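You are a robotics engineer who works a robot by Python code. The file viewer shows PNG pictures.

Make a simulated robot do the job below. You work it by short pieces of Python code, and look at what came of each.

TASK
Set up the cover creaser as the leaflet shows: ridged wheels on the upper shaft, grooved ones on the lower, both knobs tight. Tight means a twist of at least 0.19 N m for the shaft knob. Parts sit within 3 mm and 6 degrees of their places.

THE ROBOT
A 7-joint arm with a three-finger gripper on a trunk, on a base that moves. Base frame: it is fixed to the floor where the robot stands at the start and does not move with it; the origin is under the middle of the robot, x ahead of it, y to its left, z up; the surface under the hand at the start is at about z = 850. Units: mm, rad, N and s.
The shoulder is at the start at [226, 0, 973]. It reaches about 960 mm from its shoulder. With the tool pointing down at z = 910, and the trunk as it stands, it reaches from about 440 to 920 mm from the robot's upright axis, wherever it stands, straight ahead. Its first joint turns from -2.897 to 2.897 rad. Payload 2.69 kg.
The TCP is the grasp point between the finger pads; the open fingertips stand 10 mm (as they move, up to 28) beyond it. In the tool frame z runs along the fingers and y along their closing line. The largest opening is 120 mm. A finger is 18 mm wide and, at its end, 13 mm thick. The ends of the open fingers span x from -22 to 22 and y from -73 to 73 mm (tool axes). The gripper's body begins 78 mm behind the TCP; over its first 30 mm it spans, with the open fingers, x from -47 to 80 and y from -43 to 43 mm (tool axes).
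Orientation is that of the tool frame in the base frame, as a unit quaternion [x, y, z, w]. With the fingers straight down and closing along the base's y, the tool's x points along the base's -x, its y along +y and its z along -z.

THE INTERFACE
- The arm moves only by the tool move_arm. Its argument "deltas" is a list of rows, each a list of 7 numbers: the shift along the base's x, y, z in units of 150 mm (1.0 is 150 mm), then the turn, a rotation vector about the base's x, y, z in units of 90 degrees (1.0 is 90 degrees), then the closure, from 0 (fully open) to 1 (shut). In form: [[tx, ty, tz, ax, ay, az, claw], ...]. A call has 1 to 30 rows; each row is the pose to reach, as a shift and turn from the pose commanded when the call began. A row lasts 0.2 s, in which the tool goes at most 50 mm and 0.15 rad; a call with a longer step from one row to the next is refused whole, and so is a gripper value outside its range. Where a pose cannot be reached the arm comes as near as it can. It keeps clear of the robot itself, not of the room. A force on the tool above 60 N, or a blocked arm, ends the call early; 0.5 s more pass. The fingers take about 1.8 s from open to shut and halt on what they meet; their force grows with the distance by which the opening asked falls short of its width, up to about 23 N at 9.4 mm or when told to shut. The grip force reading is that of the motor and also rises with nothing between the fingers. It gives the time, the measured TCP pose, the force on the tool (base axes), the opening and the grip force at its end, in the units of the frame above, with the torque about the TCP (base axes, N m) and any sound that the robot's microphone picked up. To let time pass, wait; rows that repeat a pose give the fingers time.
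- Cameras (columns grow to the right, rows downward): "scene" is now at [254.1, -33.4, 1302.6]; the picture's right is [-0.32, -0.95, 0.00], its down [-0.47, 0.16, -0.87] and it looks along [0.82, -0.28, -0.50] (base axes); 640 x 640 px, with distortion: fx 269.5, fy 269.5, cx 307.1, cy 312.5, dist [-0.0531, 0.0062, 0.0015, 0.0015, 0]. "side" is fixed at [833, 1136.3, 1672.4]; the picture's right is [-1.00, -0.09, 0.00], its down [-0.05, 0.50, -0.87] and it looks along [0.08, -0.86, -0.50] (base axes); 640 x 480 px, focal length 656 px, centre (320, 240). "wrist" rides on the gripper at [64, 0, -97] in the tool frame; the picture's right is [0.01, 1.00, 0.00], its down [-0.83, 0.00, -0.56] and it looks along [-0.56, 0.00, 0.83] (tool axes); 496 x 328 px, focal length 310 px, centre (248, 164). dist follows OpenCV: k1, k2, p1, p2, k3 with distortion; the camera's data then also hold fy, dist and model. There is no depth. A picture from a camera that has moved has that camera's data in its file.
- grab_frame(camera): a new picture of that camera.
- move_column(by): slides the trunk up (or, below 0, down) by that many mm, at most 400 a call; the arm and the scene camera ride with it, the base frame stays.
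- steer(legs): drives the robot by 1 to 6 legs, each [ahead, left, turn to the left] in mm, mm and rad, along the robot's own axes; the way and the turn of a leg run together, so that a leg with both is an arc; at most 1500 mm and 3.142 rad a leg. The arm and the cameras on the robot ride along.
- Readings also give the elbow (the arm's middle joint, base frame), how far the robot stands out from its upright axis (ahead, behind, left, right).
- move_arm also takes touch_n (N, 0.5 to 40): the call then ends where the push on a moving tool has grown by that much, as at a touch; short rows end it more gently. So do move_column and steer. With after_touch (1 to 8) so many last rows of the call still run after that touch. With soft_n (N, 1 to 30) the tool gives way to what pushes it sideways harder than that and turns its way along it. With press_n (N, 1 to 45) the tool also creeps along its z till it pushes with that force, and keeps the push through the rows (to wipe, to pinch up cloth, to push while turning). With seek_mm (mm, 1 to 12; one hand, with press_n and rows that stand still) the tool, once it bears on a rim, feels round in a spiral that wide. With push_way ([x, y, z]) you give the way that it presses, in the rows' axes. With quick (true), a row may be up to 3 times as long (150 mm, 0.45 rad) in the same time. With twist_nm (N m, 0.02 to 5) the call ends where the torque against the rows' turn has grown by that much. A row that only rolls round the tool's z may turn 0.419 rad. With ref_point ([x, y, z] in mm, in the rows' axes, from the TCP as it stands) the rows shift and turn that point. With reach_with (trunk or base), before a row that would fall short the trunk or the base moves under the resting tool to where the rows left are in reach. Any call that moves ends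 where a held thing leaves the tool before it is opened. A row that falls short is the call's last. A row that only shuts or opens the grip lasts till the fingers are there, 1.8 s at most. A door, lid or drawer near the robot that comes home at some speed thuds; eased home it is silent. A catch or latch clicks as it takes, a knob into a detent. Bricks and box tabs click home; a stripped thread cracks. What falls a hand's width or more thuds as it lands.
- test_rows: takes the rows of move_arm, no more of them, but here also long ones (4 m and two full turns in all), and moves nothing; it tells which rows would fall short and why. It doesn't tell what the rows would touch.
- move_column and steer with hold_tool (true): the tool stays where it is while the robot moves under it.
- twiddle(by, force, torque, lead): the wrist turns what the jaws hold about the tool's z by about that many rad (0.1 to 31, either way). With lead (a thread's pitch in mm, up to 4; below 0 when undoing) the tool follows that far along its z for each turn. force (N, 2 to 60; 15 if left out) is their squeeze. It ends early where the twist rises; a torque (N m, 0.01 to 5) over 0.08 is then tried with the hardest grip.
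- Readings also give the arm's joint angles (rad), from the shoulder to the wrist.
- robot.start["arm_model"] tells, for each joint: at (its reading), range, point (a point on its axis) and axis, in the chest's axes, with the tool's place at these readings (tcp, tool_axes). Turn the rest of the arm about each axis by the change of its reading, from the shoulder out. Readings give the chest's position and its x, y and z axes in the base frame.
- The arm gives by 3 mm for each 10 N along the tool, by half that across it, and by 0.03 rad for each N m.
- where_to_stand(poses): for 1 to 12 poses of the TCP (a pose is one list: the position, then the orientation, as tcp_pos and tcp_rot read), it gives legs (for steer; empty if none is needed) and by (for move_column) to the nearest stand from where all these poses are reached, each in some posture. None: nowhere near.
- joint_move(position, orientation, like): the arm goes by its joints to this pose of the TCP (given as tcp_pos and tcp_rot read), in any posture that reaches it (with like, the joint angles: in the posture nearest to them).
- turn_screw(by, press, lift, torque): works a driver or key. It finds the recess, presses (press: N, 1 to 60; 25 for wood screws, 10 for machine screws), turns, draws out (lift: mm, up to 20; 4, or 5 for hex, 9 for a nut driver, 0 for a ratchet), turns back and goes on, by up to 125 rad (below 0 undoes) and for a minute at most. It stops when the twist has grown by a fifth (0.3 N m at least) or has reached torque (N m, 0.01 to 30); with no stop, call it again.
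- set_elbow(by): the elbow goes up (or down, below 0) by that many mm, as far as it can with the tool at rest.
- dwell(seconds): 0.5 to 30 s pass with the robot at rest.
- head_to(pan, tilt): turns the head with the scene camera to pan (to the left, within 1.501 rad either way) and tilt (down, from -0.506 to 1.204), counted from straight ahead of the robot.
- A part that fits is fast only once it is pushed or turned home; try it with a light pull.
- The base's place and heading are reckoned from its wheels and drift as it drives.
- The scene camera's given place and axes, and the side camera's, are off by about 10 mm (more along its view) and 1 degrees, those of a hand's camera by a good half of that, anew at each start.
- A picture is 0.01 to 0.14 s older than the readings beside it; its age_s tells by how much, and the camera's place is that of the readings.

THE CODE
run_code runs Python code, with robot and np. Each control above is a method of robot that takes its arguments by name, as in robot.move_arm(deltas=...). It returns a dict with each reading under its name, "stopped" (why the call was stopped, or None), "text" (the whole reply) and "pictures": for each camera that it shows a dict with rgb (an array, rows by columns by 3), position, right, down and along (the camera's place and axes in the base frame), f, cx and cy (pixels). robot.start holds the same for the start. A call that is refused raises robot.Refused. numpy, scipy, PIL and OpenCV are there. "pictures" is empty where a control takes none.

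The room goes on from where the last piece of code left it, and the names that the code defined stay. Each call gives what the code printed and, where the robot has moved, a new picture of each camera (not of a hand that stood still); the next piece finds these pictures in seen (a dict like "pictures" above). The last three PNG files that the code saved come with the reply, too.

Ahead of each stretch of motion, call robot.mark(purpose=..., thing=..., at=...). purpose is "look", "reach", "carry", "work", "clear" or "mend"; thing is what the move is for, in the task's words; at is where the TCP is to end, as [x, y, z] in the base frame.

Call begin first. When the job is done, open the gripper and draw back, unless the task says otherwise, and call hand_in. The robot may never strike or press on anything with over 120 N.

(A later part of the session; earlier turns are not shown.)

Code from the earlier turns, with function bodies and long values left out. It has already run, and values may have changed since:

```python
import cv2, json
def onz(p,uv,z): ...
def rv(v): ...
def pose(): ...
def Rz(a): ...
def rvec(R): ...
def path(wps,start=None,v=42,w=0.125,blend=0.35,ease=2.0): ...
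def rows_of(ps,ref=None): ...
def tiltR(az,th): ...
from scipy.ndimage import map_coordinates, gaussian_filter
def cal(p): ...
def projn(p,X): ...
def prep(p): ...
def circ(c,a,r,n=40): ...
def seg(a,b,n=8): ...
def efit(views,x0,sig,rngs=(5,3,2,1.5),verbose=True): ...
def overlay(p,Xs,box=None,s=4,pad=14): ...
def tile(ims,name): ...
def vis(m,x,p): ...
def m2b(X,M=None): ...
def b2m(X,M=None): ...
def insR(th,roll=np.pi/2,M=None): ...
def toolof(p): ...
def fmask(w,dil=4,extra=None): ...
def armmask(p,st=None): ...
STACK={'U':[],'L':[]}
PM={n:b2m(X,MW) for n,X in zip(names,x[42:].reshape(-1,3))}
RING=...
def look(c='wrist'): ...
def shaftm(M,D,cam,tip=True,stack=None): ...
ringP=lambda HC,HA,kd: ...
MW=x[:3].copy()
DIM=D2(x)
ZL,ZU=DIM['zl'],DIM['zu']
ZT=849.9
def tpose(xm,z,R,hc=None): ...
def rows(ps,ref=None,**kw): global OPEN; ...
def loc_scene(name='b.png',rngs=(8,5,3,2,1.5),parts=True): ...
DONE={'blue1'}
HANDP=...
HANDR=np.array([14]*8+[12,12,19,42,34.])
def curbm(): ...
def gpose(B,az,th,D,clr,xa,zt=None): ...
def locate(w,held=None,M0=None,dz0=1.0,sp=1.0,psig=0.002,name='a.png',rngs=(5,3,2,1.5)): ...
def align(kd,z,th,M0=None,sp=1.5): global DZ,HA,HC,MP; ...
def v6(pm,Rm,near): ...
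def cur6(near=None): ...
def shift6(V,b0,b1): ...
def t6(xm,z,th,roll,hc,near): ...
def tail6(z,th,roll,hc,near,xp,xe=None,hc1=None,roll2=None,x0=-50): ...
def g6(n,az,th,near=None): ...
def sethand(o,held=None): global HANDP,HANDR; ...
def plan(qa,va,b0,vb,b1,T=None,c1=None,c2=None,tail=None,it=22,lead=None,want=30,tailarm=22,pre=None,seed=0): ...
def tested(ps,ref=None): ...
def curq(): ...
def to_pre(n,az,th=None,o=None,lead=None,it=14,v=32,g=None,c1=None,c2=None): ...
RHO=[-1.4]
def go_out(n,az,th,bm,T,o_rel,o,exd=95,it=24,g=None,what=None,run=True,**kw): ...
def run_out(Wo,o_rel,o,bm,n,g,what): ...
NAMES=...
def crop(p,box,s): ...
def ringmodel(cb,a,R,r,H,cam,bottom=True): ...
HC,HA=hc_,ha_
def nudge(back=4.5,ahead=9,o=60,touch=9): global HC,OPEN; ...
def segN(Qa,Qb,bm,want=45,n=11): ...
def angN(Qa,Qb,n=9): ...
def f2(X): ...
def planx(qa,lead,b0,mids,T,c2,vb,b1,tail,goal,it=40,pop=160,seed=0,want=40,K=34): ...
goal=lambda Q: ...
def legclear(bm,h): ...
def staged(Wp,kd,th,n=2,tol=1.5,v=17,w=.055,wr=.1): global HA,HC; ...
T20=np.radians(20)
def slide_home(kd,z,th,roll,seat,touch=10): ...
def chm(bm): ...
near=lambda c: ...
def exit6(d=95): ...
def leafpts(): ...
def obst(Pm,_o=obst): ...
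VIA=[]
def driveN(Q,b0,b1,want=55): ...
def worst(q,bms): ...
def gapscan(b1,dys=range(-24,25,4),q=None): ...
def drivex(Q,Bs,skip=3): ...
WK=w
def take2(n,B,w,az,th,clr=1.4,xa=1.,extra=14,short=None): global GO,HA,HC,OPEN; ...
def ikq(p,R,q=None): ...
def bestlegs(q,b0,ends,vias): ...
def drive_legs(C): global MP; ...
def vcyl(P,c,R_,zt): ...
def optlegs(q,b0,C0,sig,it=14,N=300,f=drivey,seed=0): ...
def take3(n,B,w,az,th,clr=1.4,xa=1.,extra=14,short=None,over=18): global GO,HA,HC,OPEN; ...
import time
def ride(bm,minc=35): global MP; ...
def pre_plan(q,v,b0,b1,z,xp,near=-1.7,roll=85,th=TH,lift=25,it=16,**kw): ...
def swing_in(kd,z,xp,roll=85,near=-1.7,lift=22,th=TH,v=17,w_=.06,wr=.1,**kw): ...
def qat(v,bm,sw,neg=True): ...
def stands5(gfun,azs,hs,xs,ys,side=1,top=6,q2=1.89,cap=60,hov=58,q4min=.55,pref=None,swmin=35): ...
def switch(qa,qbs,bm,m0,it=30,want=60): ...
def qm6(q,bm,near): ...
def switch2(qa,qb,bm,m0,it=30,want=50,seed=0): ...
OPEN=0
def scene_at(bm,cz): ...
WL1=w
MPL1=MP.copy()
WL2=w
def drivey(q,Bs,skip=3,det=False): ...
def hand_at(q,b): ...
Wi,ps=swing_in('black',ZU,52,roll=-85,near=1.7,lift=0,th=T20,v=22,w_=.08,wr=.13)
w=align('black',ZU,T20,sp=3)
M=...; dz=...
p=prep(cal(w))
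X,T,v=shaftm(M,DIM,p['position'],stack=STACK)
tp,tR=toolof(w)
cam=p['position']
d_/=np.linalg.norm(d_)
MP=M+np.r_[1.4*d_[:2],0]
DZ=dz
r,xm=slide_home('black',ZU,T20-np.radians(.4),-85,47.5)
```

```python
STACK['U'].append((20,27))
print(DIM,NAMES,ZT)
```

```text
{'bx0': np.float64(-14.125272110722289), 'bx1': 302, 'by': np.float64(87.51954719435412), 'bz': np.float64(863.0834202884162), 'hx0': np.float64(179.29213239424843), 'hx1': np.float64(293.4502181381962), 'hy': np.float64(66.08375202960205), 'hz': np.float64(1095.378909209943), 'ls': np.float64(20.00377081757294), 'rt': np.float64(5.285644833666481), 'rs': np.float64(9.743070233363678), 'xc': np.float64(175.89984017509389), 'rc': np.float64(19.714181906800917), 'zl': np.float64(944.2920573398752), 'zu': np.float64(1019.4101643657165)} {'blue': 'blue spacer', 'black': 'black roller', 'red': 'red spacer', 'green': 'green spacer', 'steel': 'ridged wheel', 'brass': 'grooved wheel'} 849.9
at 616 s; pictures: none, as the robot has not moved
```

```python
def platemodel(c,Rp,L,W_,H,r,cam,s=37.55,chamf=0):
    u,v,n=Rp.T;Xs=[];Ts=[];Vs=[];top=c+n*H;up=(cam-top)@n>0
    def add(XT,vv): Xs.append(XT[0]);Ts.append(XT[1]);Vs.append(np.broadcast_to(vv,len(XT[0])))
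    faces=[(u,L,v,W_,6),(-u,L,v,W_,6),(v,W_,u,L,16),(-v,W_,u,L,16)]
    for a,la,b,lb,k in faces:
        fv=(cam-c-a*la)@a>0
        add(seg(top+a*la-b*(lb-1.5),top+a*la+b*(lb-1.5),k),up or fv);add(seg(c+a*la-b*(lb-1.5),c+a*la+b*(lb-1.5),k),fv and abs((cam-c-a*la)@a)/np.linalg.norm(cam-c)>.12 or not up)
    for sg in(1,-1):
        X,T,N=circ(top+u*s*sg,n,r,24);add((X,T),up)
        X,T,N=circ(c+u*s*sg,n,r,24);d=cam-X;Y=X+d*(H/(d@n))[:,None];add((X,T),np.linalg.norm(Y-top-u*s*sg,axis=1)<r-1.2)
    return np.concatenate(Xs),np.concatenate(Ts),np.concatenate(Vs)
s=prep(cal(look('side')));p1=prep(cal(WL1));p2=prep(cal(WL2))
mk=lambda M,off:(lambda x,cam:platemodel(m2b([x[0]+(x[off] if off else 0),x[1]+(x[off+1] if off else 0),850.],M),Rz(M[2]+x[2]),x[3],x[4],x[5],x[6],cam))
views=[(p1,mk(MPL1,0),fmask(67.5,2)),(p2,mk(MPL1,7),fmask(67.5,2)),(s,mk(MW,9),None)]
x,_=efit(views,[507,583,np.radians(-56),53,17,8,10.3,0,0,-9,5],[5,5,.05,3,2,1,1,3,3,4,4],(5,3,2,1.5,1.2));print(x.round(2),np.degrees(x[2]));PLT=x
tile([overlay(q_,[vis(m_,x,q_)],s=7,pad=12) for q_,m_,_ in views],'a.png')
tile([crop(WK,(410,45,496,140),6),crop(WL1,(0,195,86,290),6),crop(WL2,(280,225,340,285),9)],'b.png')
```

```text
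fit n 270 med|r| 0.13 inl 0.90
[505.36 586.21  -0.98  57.61  19.57   8.89  10.    -0.06   0.6   -6.64   1.24] -55.876285318490936
at 616 s; pictures: a.png, b.png
```

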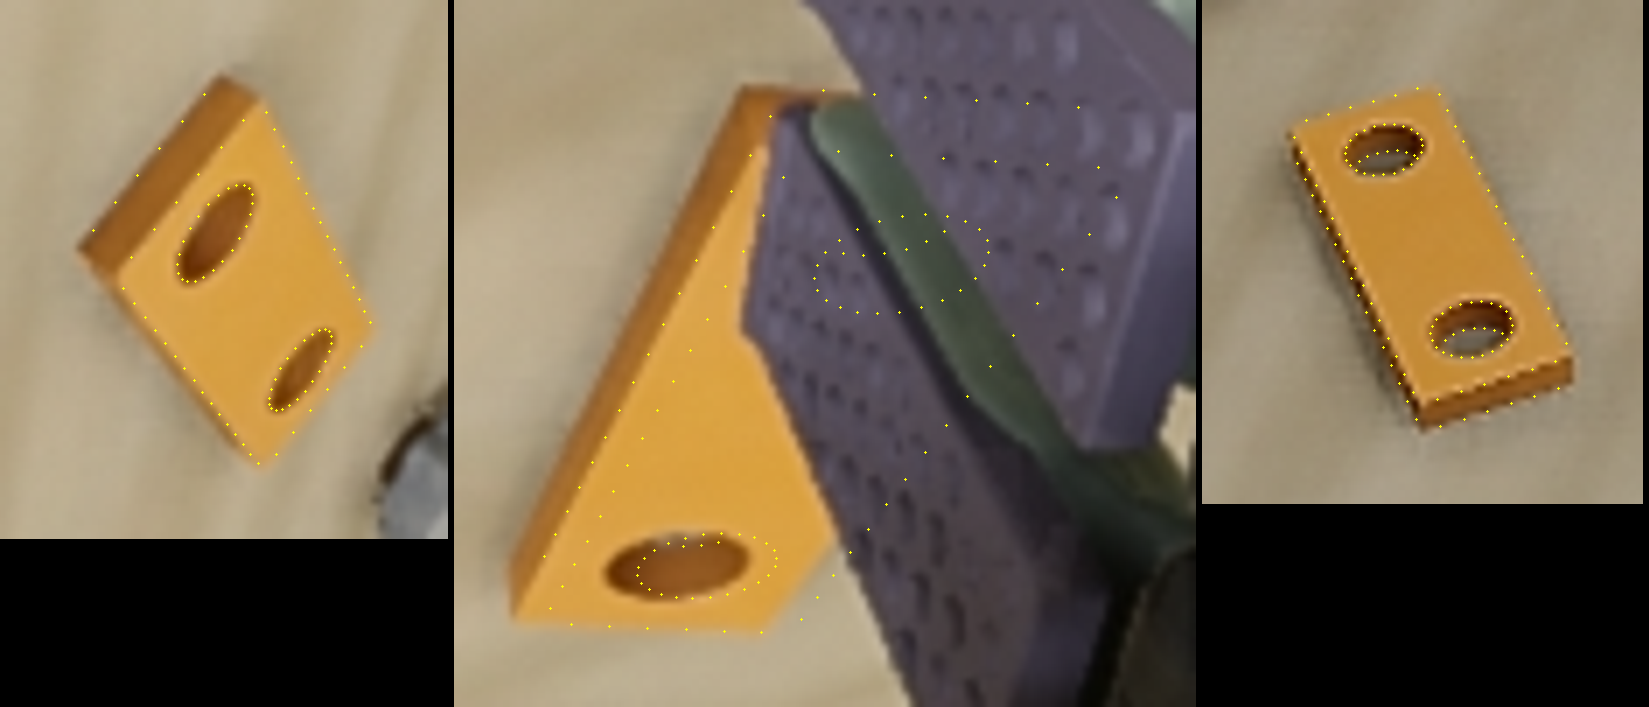

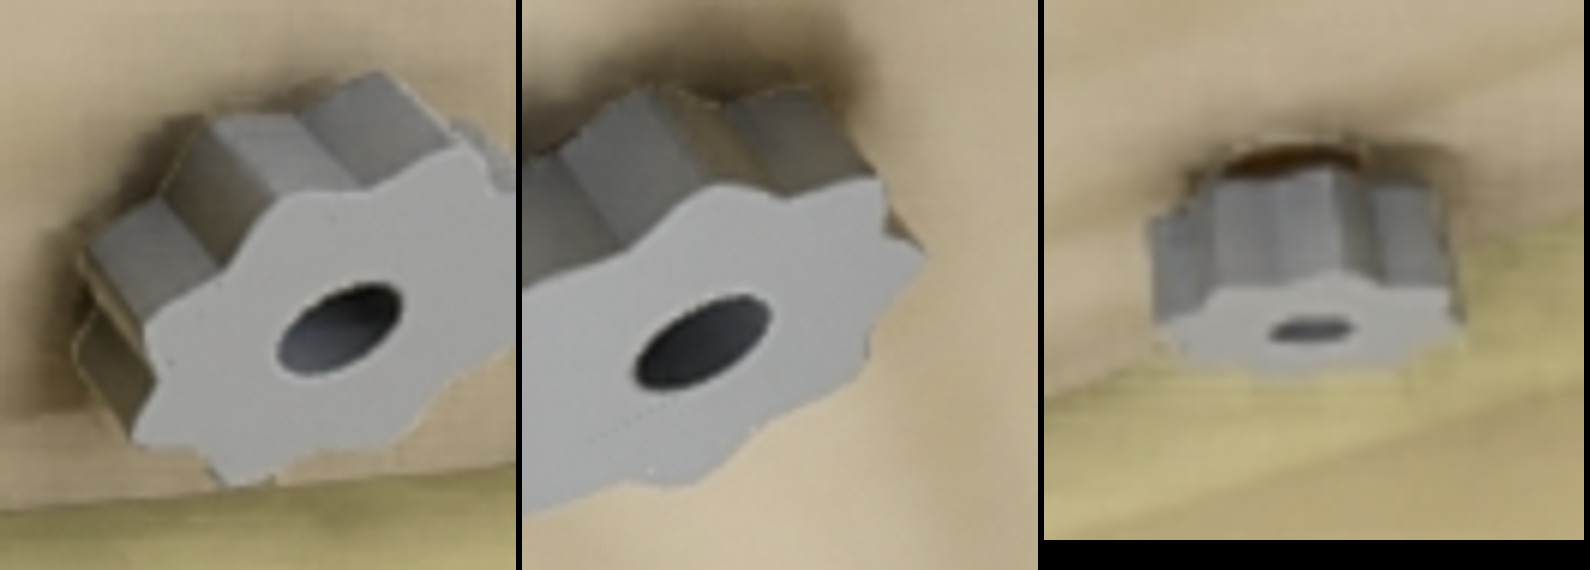

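```python
RING['plate']=(20.,10.1,9.);PM['plate']=np.array([502.,586.,858.]);NAMES['plate']='plate';NAMES['knob']='shaft knob';THP=np.radians(2.5);sethand(56)
o=stands5(lambda az:g6('plate',az,THP),(-56,),(-.14,),range(-400,-309,15),range(700,900,20),1,6,cap=80,pref=lambda c:-.02*c[2]-.01*c[3])
bm=(-365,780,-.14);VIA[:]=[(-860,690,-.14)]
Wo,g=go_out('plate',-56,THP,bm,(-100,140,985,-.3,-.6,1.2),62,56,exd=50,run=False,it=28)
```

```text
az,h,bx,by,sw (-56, -0.14, -355, 800, 85) arm 85 (4) hand 98 [-0.34  1.86  1.53  0.9  -1.78 -1.74  0.25]
az,h,bx,by,sw (-56, -0.14, -355, 820, 85) arm 95 (9) hand 98 [-0.29  1.86  1.53  0.86 -1.78 -1.74  0.24]
az,h,bx,by,sw (-56, -0.14, -340, 800, 85) arm 89 (3) hand 98 [-0.39  1.86  1.51  1.   -1.79 -1.73  0.19]
az,h,bx,by,sw (-56, -0.14, -355, 840, 80) arm 92 (9) hand 98 [-0.23  1.89  1.62  0.8  -1.85 -1.71  0.25]
az,h,bx,by,sw (-56, -0.14, -340, 820, 85) arm 96 (20) hand 98 [-0.34  1.86  1.51  0.97 -1.79 -1.74  0.18]
az,h,bx,by,sw (-56, -0.14, -325, 800, 85) arm 89 (3) hand 98 [-0.43  1.86  1.49  1.1  -1.8  -1.73  0.14]
plan cost 3.23
   {'arm': 160.74, 'hand': 3.91, 'short': 1.42, 'mg': 0.21, 'self': 27.81, 'len': 279.08, 'step': 0.13}
   {'drive': 55.08}
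   {'arm': 70.67, 'hand': 59.26, 'short': 0.0, 'mg': 0.12, 'self': 27.03, 'len': 252.6, 'step': 0.1}
   {'arm': 72.64, 'hand': 1.32, 'short': 0.0, 'mg': 0.18, 'self': 76.06, 'len': 58.0, 'step': 0.05}
   q [-1.3   1.78  1.19  1.84 -1.47 -1.28  0.58] [-0.36  1.84  1.51  0.86 -1.75 -1.75  0.3 ] [-0.39  1.77  1.54  0.95 -1.72 -1.67  0.26]
   ctrl [[-33, 23, 1022, -0.5, -1.5, 2.0], [-68, 102, 1024, -0.3, -1.2, 1.4], [-92, 247, 1018, -0.1, -0.7, 1.3]]
   ctrl [[473, 719, 982, -0.1, -0.4, 1.2], [500, 588, 938, -0.0, -0.0, 1.0]]
at 616 s; pictures: none, as the robot has not moved
```

```python
bm=(-345,815,-.14);VIA[:]=[(-860,745,-.14)]
Wo,g=go_out('plate',-56,THP,bm,(-100,170,985,-.2,-.6,1.2),62,56,exd=50,run=False,it=28)
assert driveN(np.array([curq()]),curbm(),np.array(bm))[1][0] is not None
run_out(Wo,62,56,bm,'plate',g,'black roller');VIA[:]=[]
print(b2m(pose()[0]),worst(curq(),[curbm()]))
```

```text
plan cost 2.91
   {'arm': 160.75, 'hand': 3.83, 'short': 1.41, 'mg': 0.2, 'self': 28.7, 'len': 228.69, 'step': 0.12}
   {'drive': 56.12}
   {'arm': 91.26, 'hand': 59.26, 'short': 0.0, 'mg': 0.11, 'self': 28.53, 'len': 237.0, 'step': 0.09}
   {'arm': 91.26, 'hand': 1.32, 'short': 0.0, 'mg': 0.18, 'self': 76.32, 'len': 58.0, 'step': 0.05}
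   q [-1.24  1.79  1.18  1.87 -1.45 -1.25  0.51] [-0.34  1.85  1.5   0.94 -1.77 -1.74  0.2 ] [-0.37  1.77  1.54  1.03 -1.74 -1.66  0.17]
   ctrl [[-33, 23, 1022, -0.5, -1.5, 2.0], [-57, 89, 1030, -0.3, -1.2, 1.5], [-88, 197, 1026, -0.2, -0.7, 1.4]]
   ctrl [[488, 694, 982, -0.1, -0.4, 1.2], [500, 588, 938, -0.0, -0.0, 1.0]]
stop: None | t 619.1 tcp [544.7, -189.3, 1027.6] F [0.2, 0.8, 0.1] T [0.01, -0.01, 0.01] w 57.3 ff 0.0
   q [-1.222, 1.756, 1.148, 1.894, -1.414, -1.297, 0.494] elbow [205.7, 154.2, 1068.2] base [-251.6, -32.5, -0.323] chest z 989.4
    ["joints allow a turn about the tool's z of: [2.443, -3.84]"]
drive clearance 50
legs [[-34.065, 539.144, 0.0], [500.193, 141.18, 0.0]]
stop: stopped in leg 2: the robot was blocked (the scanner: something stands in the base's way); the commanded pose is now the measured one | t 630.7 tcp [1184.0, 293.8, 1027.3] F [0.1, -0.3, 0.2] T [0.01, 0.01, 0.01] w 57.3 ff 0.0
   q [-1.222, 1.756, 1.148, 1.894, -1.412, -1.295, 0.492] elbow [849.7, 637.4, 1068.4] base [388.2, 457.5, -0.329] chest z 988.9
    ['stops so far: 1', "stopped in leg 2: the robot was blocked (the scanner: something stands in the base's way); the commanded pose is now the measured one"]
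Traceback (most recent call last):
  File "code267", line 4, in <module>
    run_out(Wo,62,56,bm,'plate',g,'black roller');VIA[:]=[]
    ~~~~~~~^^^^^^^^^^^^^^^^^^^^^^^^^^^^^^^^^^^^^^
  File "code110", line 9, in run_out
    robot.mark(purpose='reach',thing=NAMES[kind(n)] if n[:4] not in('knob','plat') else n,at=[float(v) for v in m2b(g[:3])]);ride(bm)
                                                                                                                             ~~~~^^^^
  File "code213", line 4, in ride
    drive_legs(np.array([curbm()]+list(VIA)+[bm],float));MP=loc_scene();print('stand',curbm())
    ~~~~~~~~~~^^^^^^^^^^^^^^^^^^^^^^^^^^^^^^^^^^^^^^^^^^
  File "code198", line 9, in drive_legs
    r=upd(robot.steer(legs=legs));brief(r);assert not r['stopped'];return r
                                                  ^^^^^^^^^^^^^^^^
AssertionError
at 631 s; pictures: scene, wrist, side
```

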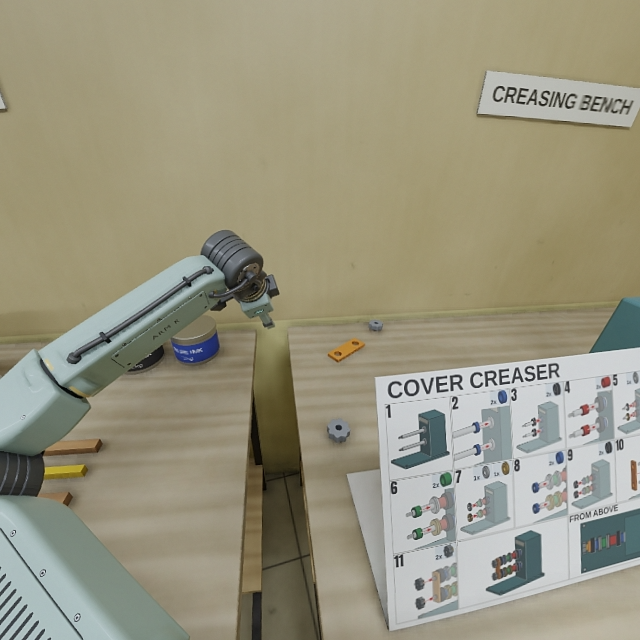

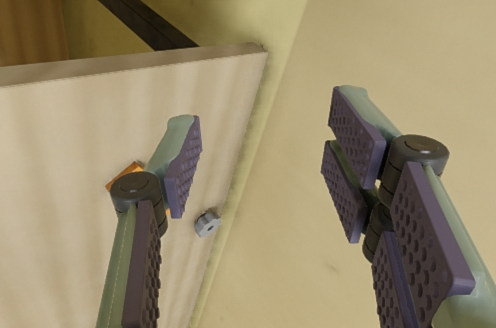

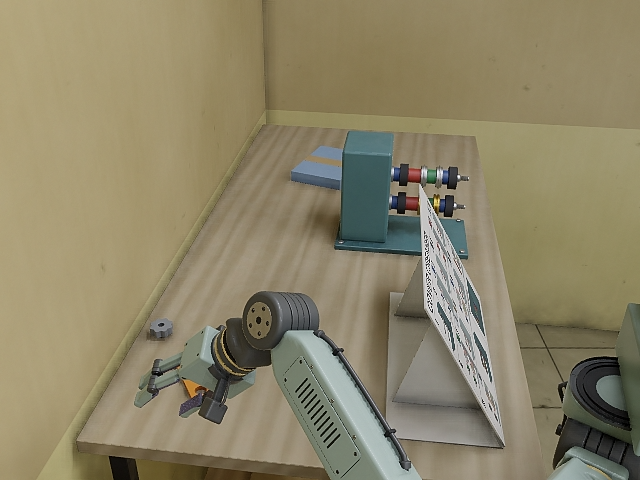

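```python
VIA[:]=[];print(curbm())
LF={'FL':np.array([-32,672,851.]),'FR':np.array([-29,248,851.]),'TL':np.array([119,674,1114.]),'TR':np.array([120,253,1114.])}
def leafm(M,cam):
    segs=[(LF['FL'],LF['TL'],14),(LF['TL'],LF['TR'],16),(LF['FL'],LF['FR'],16),(LF['FR'],LF['TR'],10),((250,749,850),(640,750,850),10),((-80,748,850),(100,748,850),6)]
    o=[seg(m2b(a,M),m2b(b,M),n) for a,b,n in segs];X=np.concatenate([a[0] for a in o]);return X,np.concatenate([a[1] for a in o]),np.ones(len(X),bool)
def loc_leaf(name='b.png',rngs=(10,7,5,3,2,1.5)):
    c=prep(cal(look('scene')));k=armmask(c);x,_=efit([(c,leafm,k)],MP,[12,12,.02],rngs);print('leaflet: machine',x,'change',x-MP)
    Xs=[vis(leafm,x,c),m2b([v for n,v in PM.items() if not n.startswith(('tip','bolt')) and n not in DONE],x)]
    tile([overlay(c,Xs,box=(240,280,640,640),s=3)],name);return x
MP=loc_leaf();print(curbm(),b2m(pose()[0]))
w=look();WL3=w;MPL3=MP.copy();p=prep(cal(w));print(b2m(onz(p,(208,226),874)))
```

```text
[-361.54  804.59   -0.15]
  fit n 55 med|r| 0.37 inl 0.69
leaflet: machine [ 588.23 -413.78   -0.18] change [ -9.11 -14.35  -0.  ]
[-355.72  820.13   -0.15] [ 456.59  804.46 1027.3 ]
[601.23 471.33 874.  ]
at 631 s; pictures: b.png
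```

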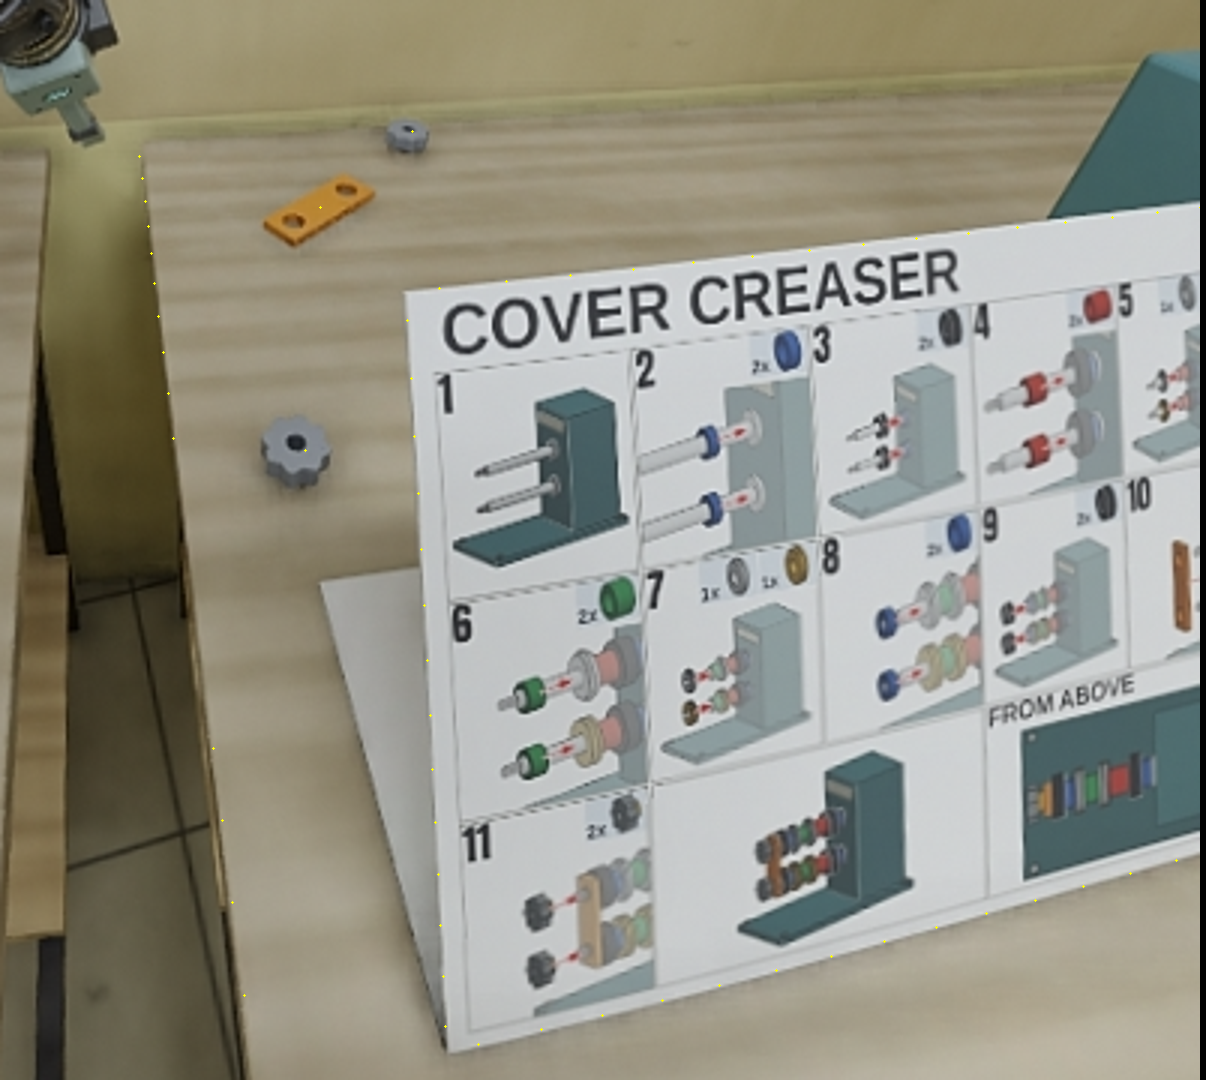

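```python
w=to_pre('plate',-56,THP,56);p=prep(cal(w));k=fmask(w['width'],2)
mp_=lambda x,cam:platemodel(np.array([x[0],x[1],x[3]]),Rz(x[2]),x[4],x[5],x[6],x[7],cam)
B0=m2b(PM['plate']);x0=np.array([B0[0],B0[1],np.radians(-55.9)+MP[2],849.9,57.6,19.8,9,10.1])
im=p['_im'];G=np.sqrt(sum(cv2.Sobel(im[...,c],cv2.CV_64F,1,0)**2+cv2.Sobel(im[...,c],cv2.CV_64F,0,1)**2 for c in range(3)));G=gaussian_filter(np.minimum(G,150)*(~k),1.2);X=vis(mp_,x0,p)
best=max((map_coordinates(G,projn(p,X+[dx,dy,0])[:,::-1].T,order=1).mean(),dx,dy) for dx in range(-14,15) for dy in range(-14,15));x0[:2]+=best[1:]
xp_,_=efit([(p,mp_,k)],x0,[4,4,.03,.7,1,.7,1,.4],(3,2,1.5,1.2));print(xp_.round(2),b2m([xp_[0],xp_[1],0]),np.degrees(xp_[2]-MP[2]));WP1=w
tile([overlay(p,[vis(mp_,xp_,p)],s=5,pad=25)],'c.png');print(worst(curq(),[curbm()]))
```

```text
plan cost 1.46
   {'arm': 93.53, 'hand': 58.66, 'short': 0.0, 'mg': 0.12, 'self': 33.96, 'len': 237.18, 'step': 0.09}
   {'arm': 94.97, 'hand': 0.72, 'short': 0.0, 'mg': 0.16, 'self': 80.18, 'len': 58.0, 'step': 0.05}
   q [-0.29  1.82  1.47  0.85 -1.71 -1.77  0.24] [-0.33  1.75  1.5   0.95 -1.68 -1.69  0.2 ]
   ctrl [[469, 730, 998, -0.1, -0.5, 1.2], [487, 659, 968, -0.1, -0.3, 1.1], [500, 588, 938, -0.0, -0.0, 1.0]]
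stop: None | t 633.3 tcp [1187.5, 72.8, 938.8] F [0.5, 0.2, 0.6] T [-0.02, -0.02, 0.0] w 57.3 ff 0.0
   q [-0.302, 1.812, 1.436, 0.888, -1.686, -1.784, 0.218] elbow [949.6, 342.4, 1082.8] base [388.2, 457.6, -0.329] chest z 990.2
    ["joints allow a turn about the tool's z of: [2.793, -3.142]", 'stops so far: 1']
  fit n 101 med|r| 0.10 inl 1.00
[1191.64   66.05   -1.17  848.88   57.48   19.98    8.77   10.52] [505.68 581.93   0.  ] -56.326448827777355
{'table': (63, 45, -356)}
at 633 s; pictures: scene, wrist, side, c.png
```

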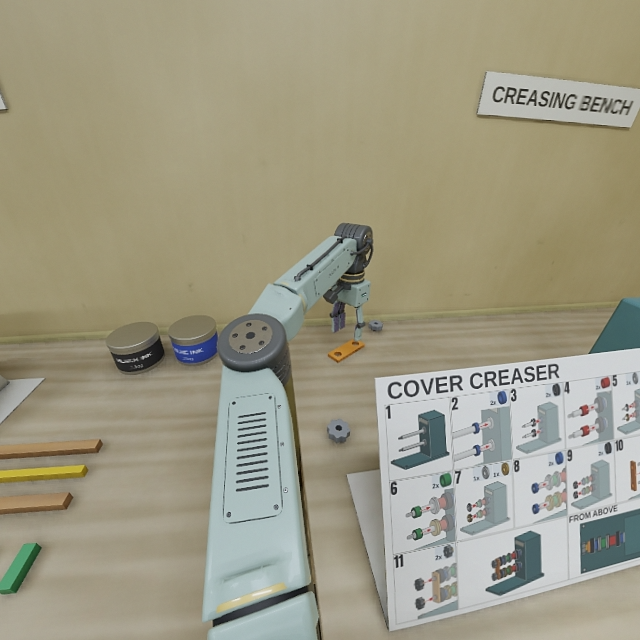

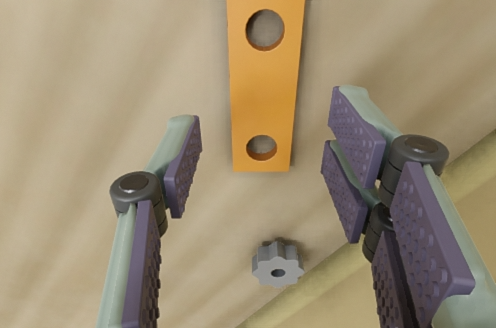

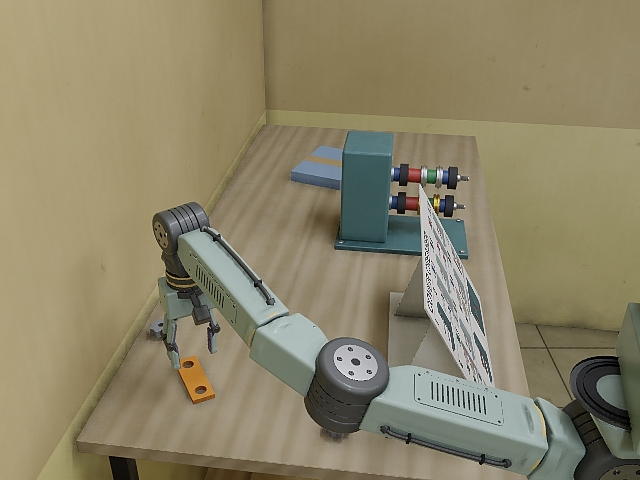

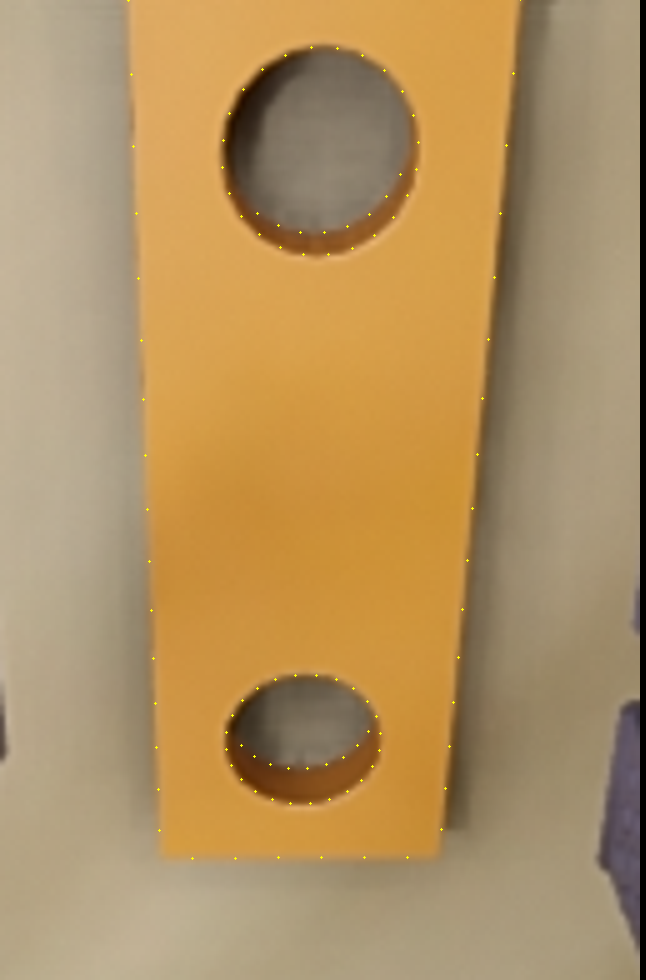

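```python
PD=(57.5,20.,8.9,10.5);THP=np.radians(2.)
def Rp_tool(th): return np.array([[-np.cos(th),0,np.sin(th)],[0,1,0],[-np.sin(th),0,-np.cos(th)]]).T
def plate_in(w,c0,R0_,sig=(2,2,1.5,.02,.02,.02),rngs=(4,2.5,1.5,1.2),extra=None):
    p=prep(cal(w));tp,tR=toolof(w);m=lambda x,cam:platemodel(tp+tR@x[:3],tR@rv(x[3:])@R0_,*PD,cam)
    x,ms=efit([(p,m,fmask(w['width'],2,extra))],np.r_[c0,0,0,0],sig,rngs);np.set_printoptions(precision=2);print('plate in tool',x[:3],'d',x[:3]-c0,'turn',np.degrees(x[3:]))
    return x[:3],rv(x[3:])@R0_,overlay(p,[vis(m,x,p)],box=(170,0,360,230),s=4)
B=np.array([xp_[0],xp_[1],xp_[3]]);gp,gR=gpose(B,xp_[2],THP,40,.7,0.,B[2]);c0=gR.T@(B-gp);ref=toolof(w);print(c0)
robot.mark(purpose='reach',thing='plate',at=[float(v) for v in gp])
r=rows(path([(gp+[0,0,16],gR,54),(gp+[0,0,2.2],gR,54)],start=(*ref,OPEN),v=18),ref);w=look();ref=toolof(w)
c1,R1_,im=plate_in(w,ref[1].T@(B-ref[0]),ref[1].T@Rz(xp_[2]),sig=(2,2,2,.004,.004,.02));tile([im],'c.png')
B2=ref[0]+ref[1]@c1;Rw=ref[1]@R1_;az2=np.arctan2(Rw[1,0],Rw[0,0]);gp,gR=gpose(B2,az2,THP,40,.7,0.,B2[2]);print('corr',gp-ref[0],np.degrees(rvec(gR@ref[1].T)),B2)
```

```text
[ 0.05  0.   29.3 ]
stop: None | t 634.8 tcp [1191.1, 68.2, 878.9] F [-0.3, 0.0, -0.9] T [0.02, -0.03, -0.03] w 53.9 ff 0.1
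   q [-0.321, 1.738, 1.484, 0.946, -1.663, -1.698, 0.197] elbow [957.4, 351.6, 1050.0] base [388.2, 457.5, -0.329] chest z 989.3
    ["joints allow a turn about the tool's z of: [2.793, -3.142]", 'stops so far: 1']
  fit n 104 med|r| 0.13 inl 1.00
plate in tool [-0.2 -1.3 30.8] d [ 1.1   0.42 -0.24] turn [-0.04  0.18 -0.05]
corr [-0.94 -0.95 -1.49] [0.31 0.26 0.02] [1191.59   67.23  849.08]
at 635 s; pictures: scene, wrist, side, c.png
```

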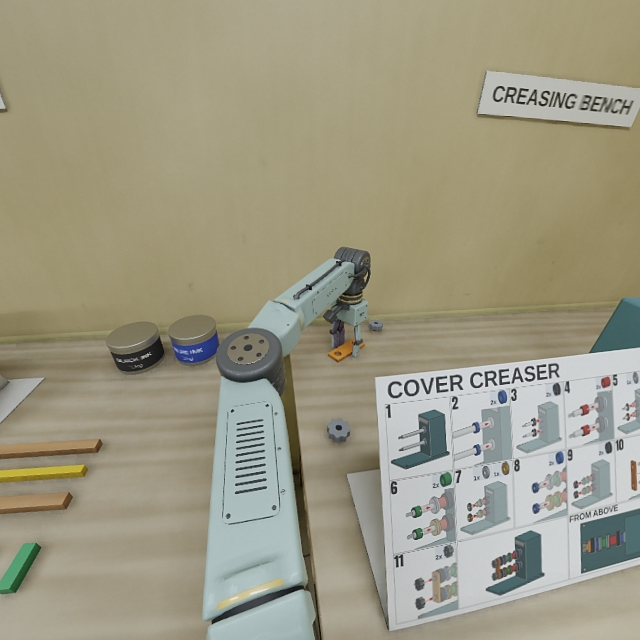

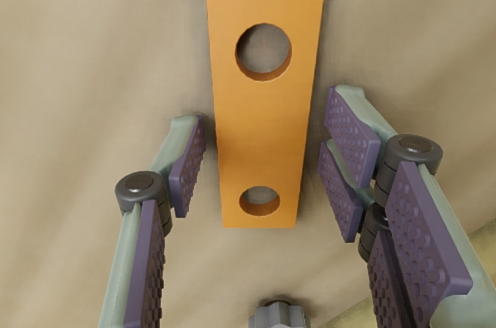

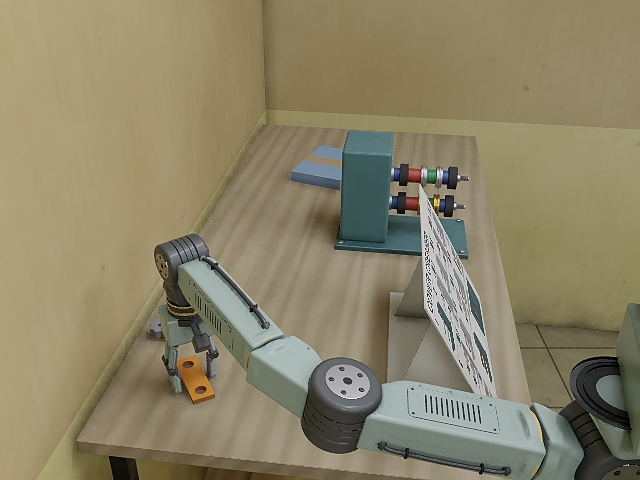

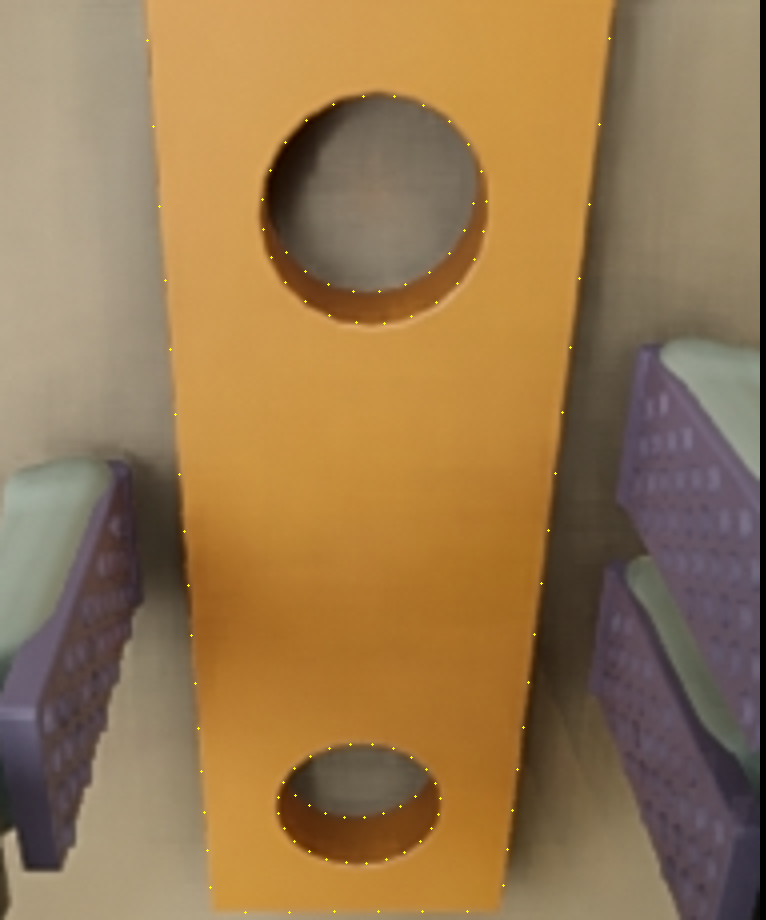

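```python
r=rows([(gp,gR,48),(gp,gR,0)],ref);w=look();HC,HR,im=plate_in(w,c0,Rp_tool(THP));HA=HR[:,2];tile([im],'c.png');DONE.add('plate')
def platehand():
    global HANDP,HANDR
    sethand(40);L=[HC+HR@[a,0,4.5] for a in(-38,-13,13,38)];HANDP=np.r_[HANDP[:-2],L];HANDR=np.r_[HANDR[:-2],[27,21,21,27]]
platehand();p0,R0=toolof(w);b0=curbm()
R1=tiltR(np.radians(-8)+MP[2],np.radians(8));tgt=m2b([470,700,p0[2]+42]);ps=path([(p0+[0,0,26],R0,0),(tgt,R1,0)],start=(p0,R0,0),v=12,w=.07,ease=2);q=curq()
for p,R,o in ps: q,e=ikq(p,R,q)
print(len(ps),q.round(2),worst(q,[b0]));print(robot.test_rows(deltas=rows_of(ps,(p0,R0)))['text'])
h=b0[2];C=optlegs(q,b0,[(-600,880,h),(-930,870,h),(-930,290,h)],[(30,12,0),(12,15,0),(6,0,0)],it=10,N=160);dd=drivey(q,C[None],det=True);print(C.round().tolist(),[hand_at(q,b) for b in C],{k:int(v[0]) for k,v in dd.items() if v[0]<80})
```

```text
stop: None | t 635.7 tcp [1190.8, 67.6, 879.9] F [-0.4, -0.5, -0.1] T [-0.01, 0.03, 0.02] w 39.9 ff 23.1
   q [-0.309, 1.738, 1.487, 0.932, -1.663, -1.709, 0.201] elbow [961.3, 345.8, 1051.4] base [388.2, 457.5, -0.329] chest z 989.3
    ["joints allow a turn about the tool's z of: [2.793, -3.142]", 'stops so far: 1']
  fit n 94 med|r| 0.11 inl 0.99
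plate in tool [ 0.94 -0.17 29.36] d [ 0.89 -0.17  0.06] turn [-0.21 -0.03 -0.18]
17 [-0.71  1.81  1.42  1.39 -1.69 -1.65 -0.7 ] {'table': (15, 49, -356)}
every row is in reach
[[-356.0, 820.0, -0.0], [-688.0, 899.0, -0.0], [-952.0, 864.0, -0.0], [-949.0, 290.0, -0.0]] [array([466., 698., 920.]), array([134., 777., 920.]), array([-130.,  742.,  920.]), array([-128.,  168.,  920.])] {'baseplate': 79, 'leaflet': 44, 'leafbase': 43, 'knobB': 31}
at 636 s; pictures: scene, wrist, side, c.png
```

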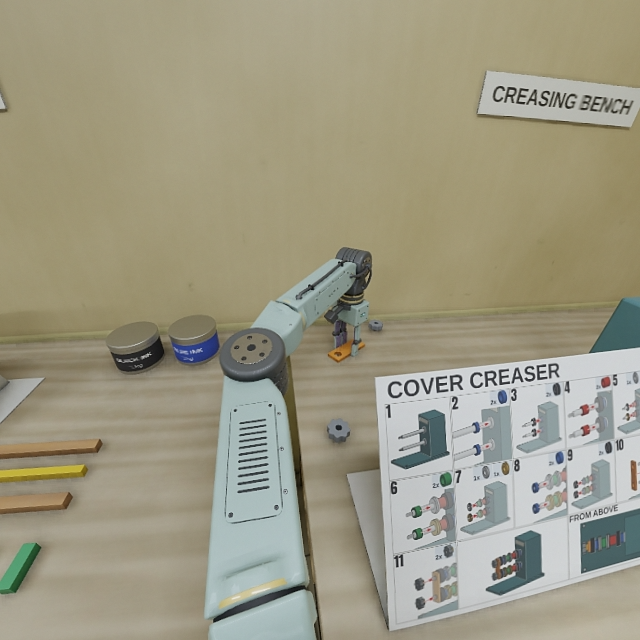

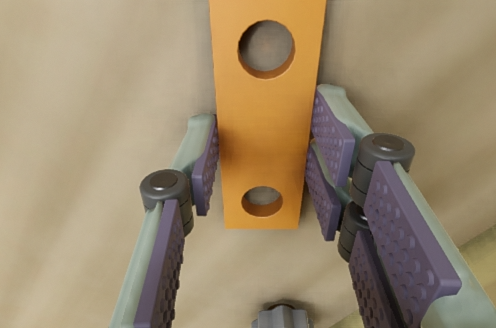

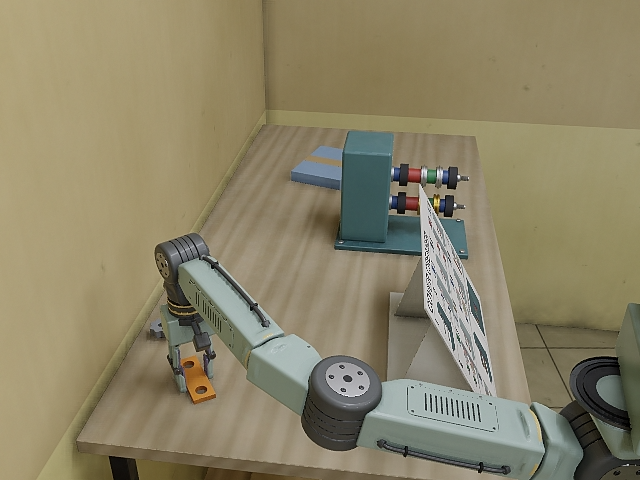

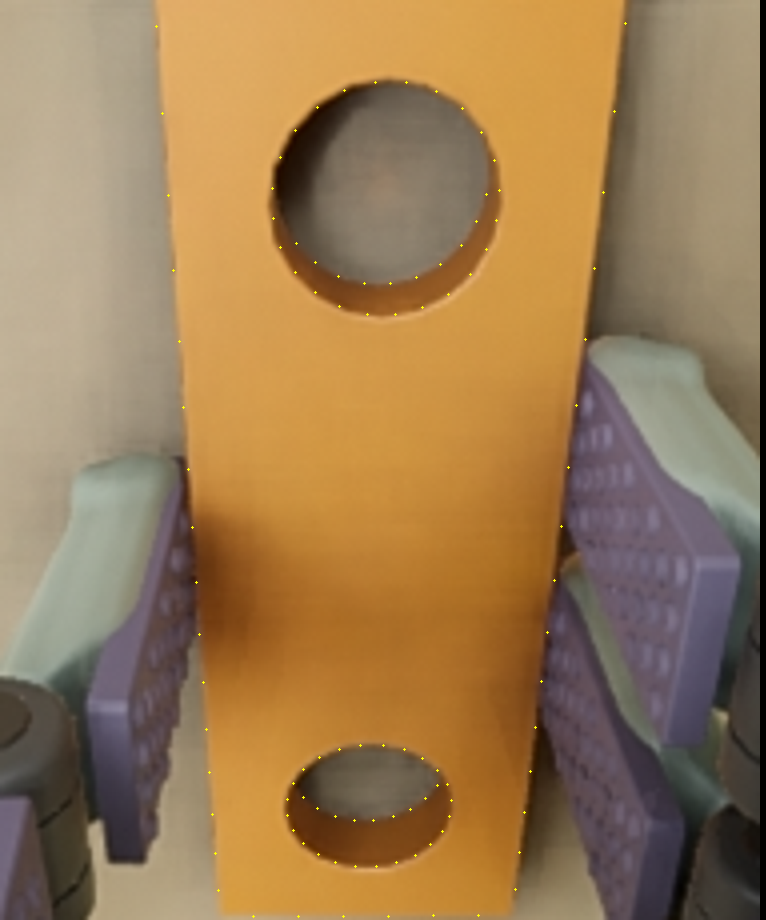

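```python
robot.mark(purpose='carry',thing='plate to the two shafts',at=[float(v) for v in tpose(-50,(ZL+ZU)/2,insR(THP,0.))])
r=rows(ps,(p0,R0));assert not r['stopped'];RHO[0]=v6(b2m(tgt),Rz(-MP[2])@R1,RHO[0])[5];time.sleep(1.0)
w=look();hc,hr,im=plate_in(w,HC,HR);tile([im],'c.png');assert np.linalg.norm(hc-HC)<1.5
b0=curbm();h=b0[2]
C=optlegs(curq(),b0,[(-650,895,h),(-945,865,h),(-945,270,h)],[(30,8,0),(6,10,0),(4,0,0)],it=8,N=120);dd=drivey(curq(),C[None],det=True);print(C.round().tolist(),[hand_at(curq(),b) for b in C],{k:int(v[0]) for k,v in dd.items() if v[0]<80})
ZM=(ZL+ZU)/2
va=shift6(cur6(RHO[0]),b0,C[-1]);Wi,qi=plan(curq(),va,C[-1],t6(-50,ZM,THP,0.,HC,0.),C[-1],tail=tail6(ZM,THP,0.,HC,0.,32),it=16)
```

```text
stop: None | t 639.5 tcp [1179.1, 188.5, 920.3] F [0.9, 0.9, -0.8] T [0.0, 0.02, -0.01] w 39.9 ff 23.3
   q [-0.714, 1.824, 1.44, 1.384, -1.703, -1.637, -0.707] elbow [939.2, 484.0, 1083.0] base [388.2, 457.5, -0.329] chest z 989.5
    ["joints allow a turn about the tool's z of: [3.665, -2.269]", 'stops so far: 1']
  fit n 94 med|r| 0.22 inl 0.96
plate in tool [ 0.98 -0.2  29.3 ] d [ 0.04 -0.04 -0.06] turn [-0.04  0.05 -0.02]
[[-356.0, 820.0, -0.0], [-736.0, 900.0, -0.0], [-950.0, 861.0, -0.0], [-954.0, 270.0, -0.0]] [array([467., 698., 921.]), array([ 87., 778., 921.]), array([-128.,  739.,  921.]), array([-131.,  148.,  921.])] {'baseplate': 71, 'leaflet': 45, 'leafbase': 43, 'knobB': 26}
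plan cost 5.06
   {'arm': 131.41, 'hand': 27.48, 'short': 0.0, 'mg': 0.09, 'self': 51.37, 'len': 189.42, 'step': 0.28}
   {'arm': 150.0, 'hand': -36.55, 'short': 0.0, 'mg': 0.1, 'self': 96.02, 'len': 82.0, 'step': 0.08}
   q [ 1.08  0.9  -0.95  1.88  0.65 -0.73 -2.91] [ 0.9   1.02 -0.91  1.59  0.63 -0.61 -2.9 ]
   ctrl [[-99, 105, 982, -1.1, -1.4, -0.6], [-123, 54, 982, -1.1, -2.3, -1.2], [-79, 0, 982, 0.0, -1.5, -3.1]]
at 640 s; pictures: scene, wrist, side, c.png
```

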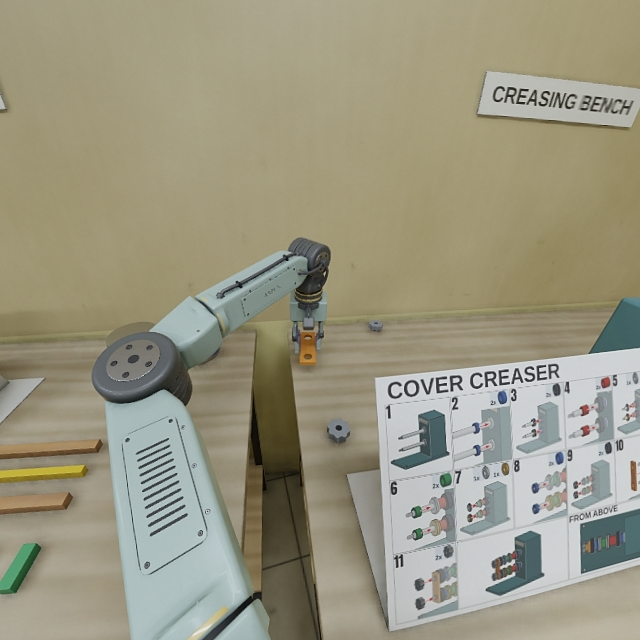

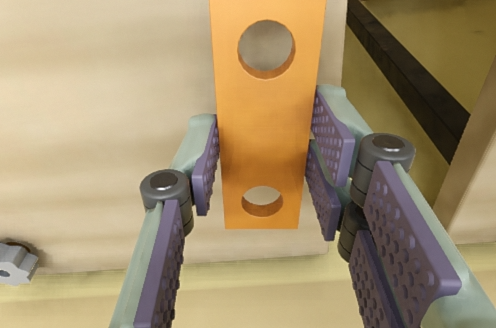

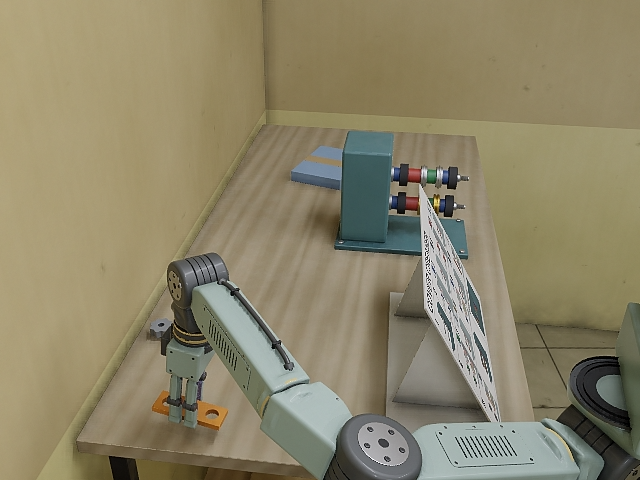

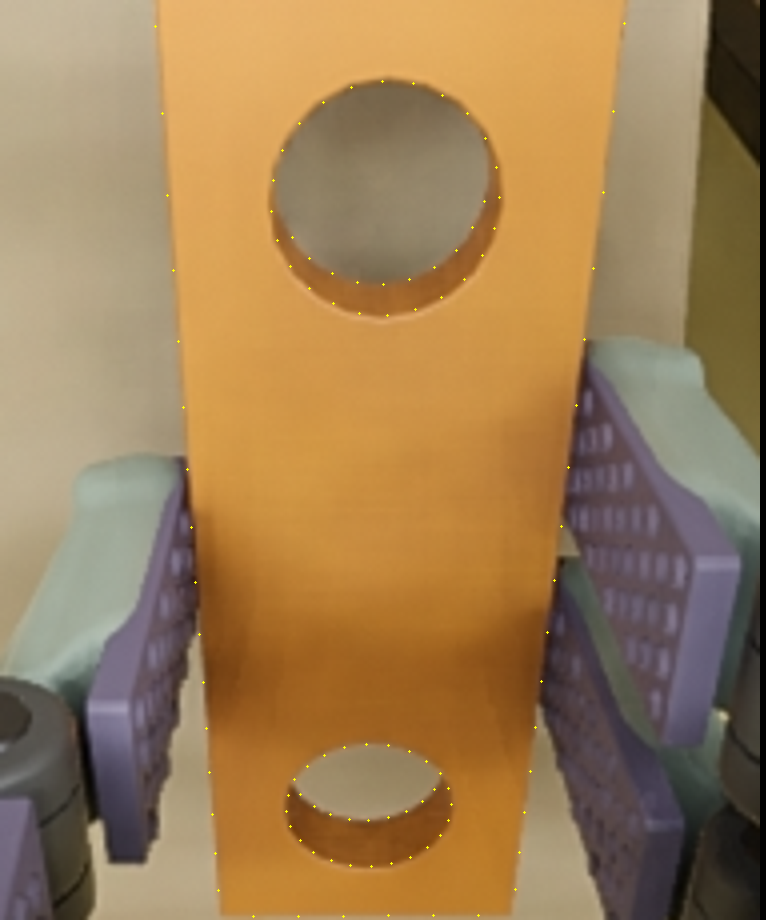

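```python
C=np.array([b0,(-700,897,h),(-948,862,h),(-948,262,h)]);dd=drivey(curq(),C[None],det=True);print({k:int(v[0]) for k,v in dd.items() if v[0]<80})
va=shift6(cur6(RHO[0]),b0,C[-1]);Wi,qi=plan(curq(),va,C[-1],t6(-50,ZM,THP,np.pi,HC,0.),C[-1],tail=tail6(ZM,THP,np.pi,HC,0.,32),it=16)
assert abs(qi[-1][6])<2.4
r=drive_legs(C);w=look();hc,hr,im=plate_in(w,HC,HR);tile([im],'c.png');MP=loc_scene(rngs=(14,9,5,3,2,1.5));print(curbm(),b2m(pose()[0]))
```

```text
{'baseplate': 62, 'leaflet': 42, 'leafbase': 41, 'knobB': 29}
plan cost 1.38
   {'arm': 200.75, 'hand': 25.62, 'short': 0.0, 'mg': 0.1, 'self': 44.36, 'len': 161.67, 'step': 0.09}
   {'arm': 131.17, 'hand': -36.55, 'short': 0.0, 'mg': 0.22, 'self': 70.89, 'len': 82.0, 'step': 0.08}
   q [-0.57  1.78  1.76  1.91 -0.07 -1.46 -1.82] [-0.5   1.75  1.78  1.62 -0.06 -1.25 -1.81]
   ctrl [[-121, 103, 938, -0.0, -0.6, 0.2], [-104, 46, 963, -0.0, -1.1, 0.2], [-79, 0, 982, 0.0, -1.6, 0.0]]
legs [[-351.783, 26.174, 0.0], [-240.311, -70.566, 0.0], [86.942, -593.668, 0.0]]
stop: None | t 647.9 tcp [489.5, -256.7, 921.0] F [0.3, -1.1, -1.2] T [0.0, -0.02, -0.03] w 39.9 ff 22.6
   q [-0.714, 1.824, 1.438, 1.384, -1.703, -1.637, -0.705] elbow [249.3, 44.1, 1082.6] base [-298.7, 26.8, -0.341] chest z 989.7
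    ['stops so far: 1']
  fit n 94 med|r| 0.21 inl 0.99
plate in tool [ 0.98 -0.15 29.41] d [0.04 0.02 0.04] turn [-0.04 -0.12  0.08]
  fit n 47 med|r| 0.12 inl 1.00
scene: machine [ 576.912 -421.261   -0.204] change [-11.313  -7.476  -0.021]
[-948.305  261.1     -0.137] [-118.98   143.405  921.   ]
at 648 s; pictures: scene, wrist, side, c.png, b.png
```

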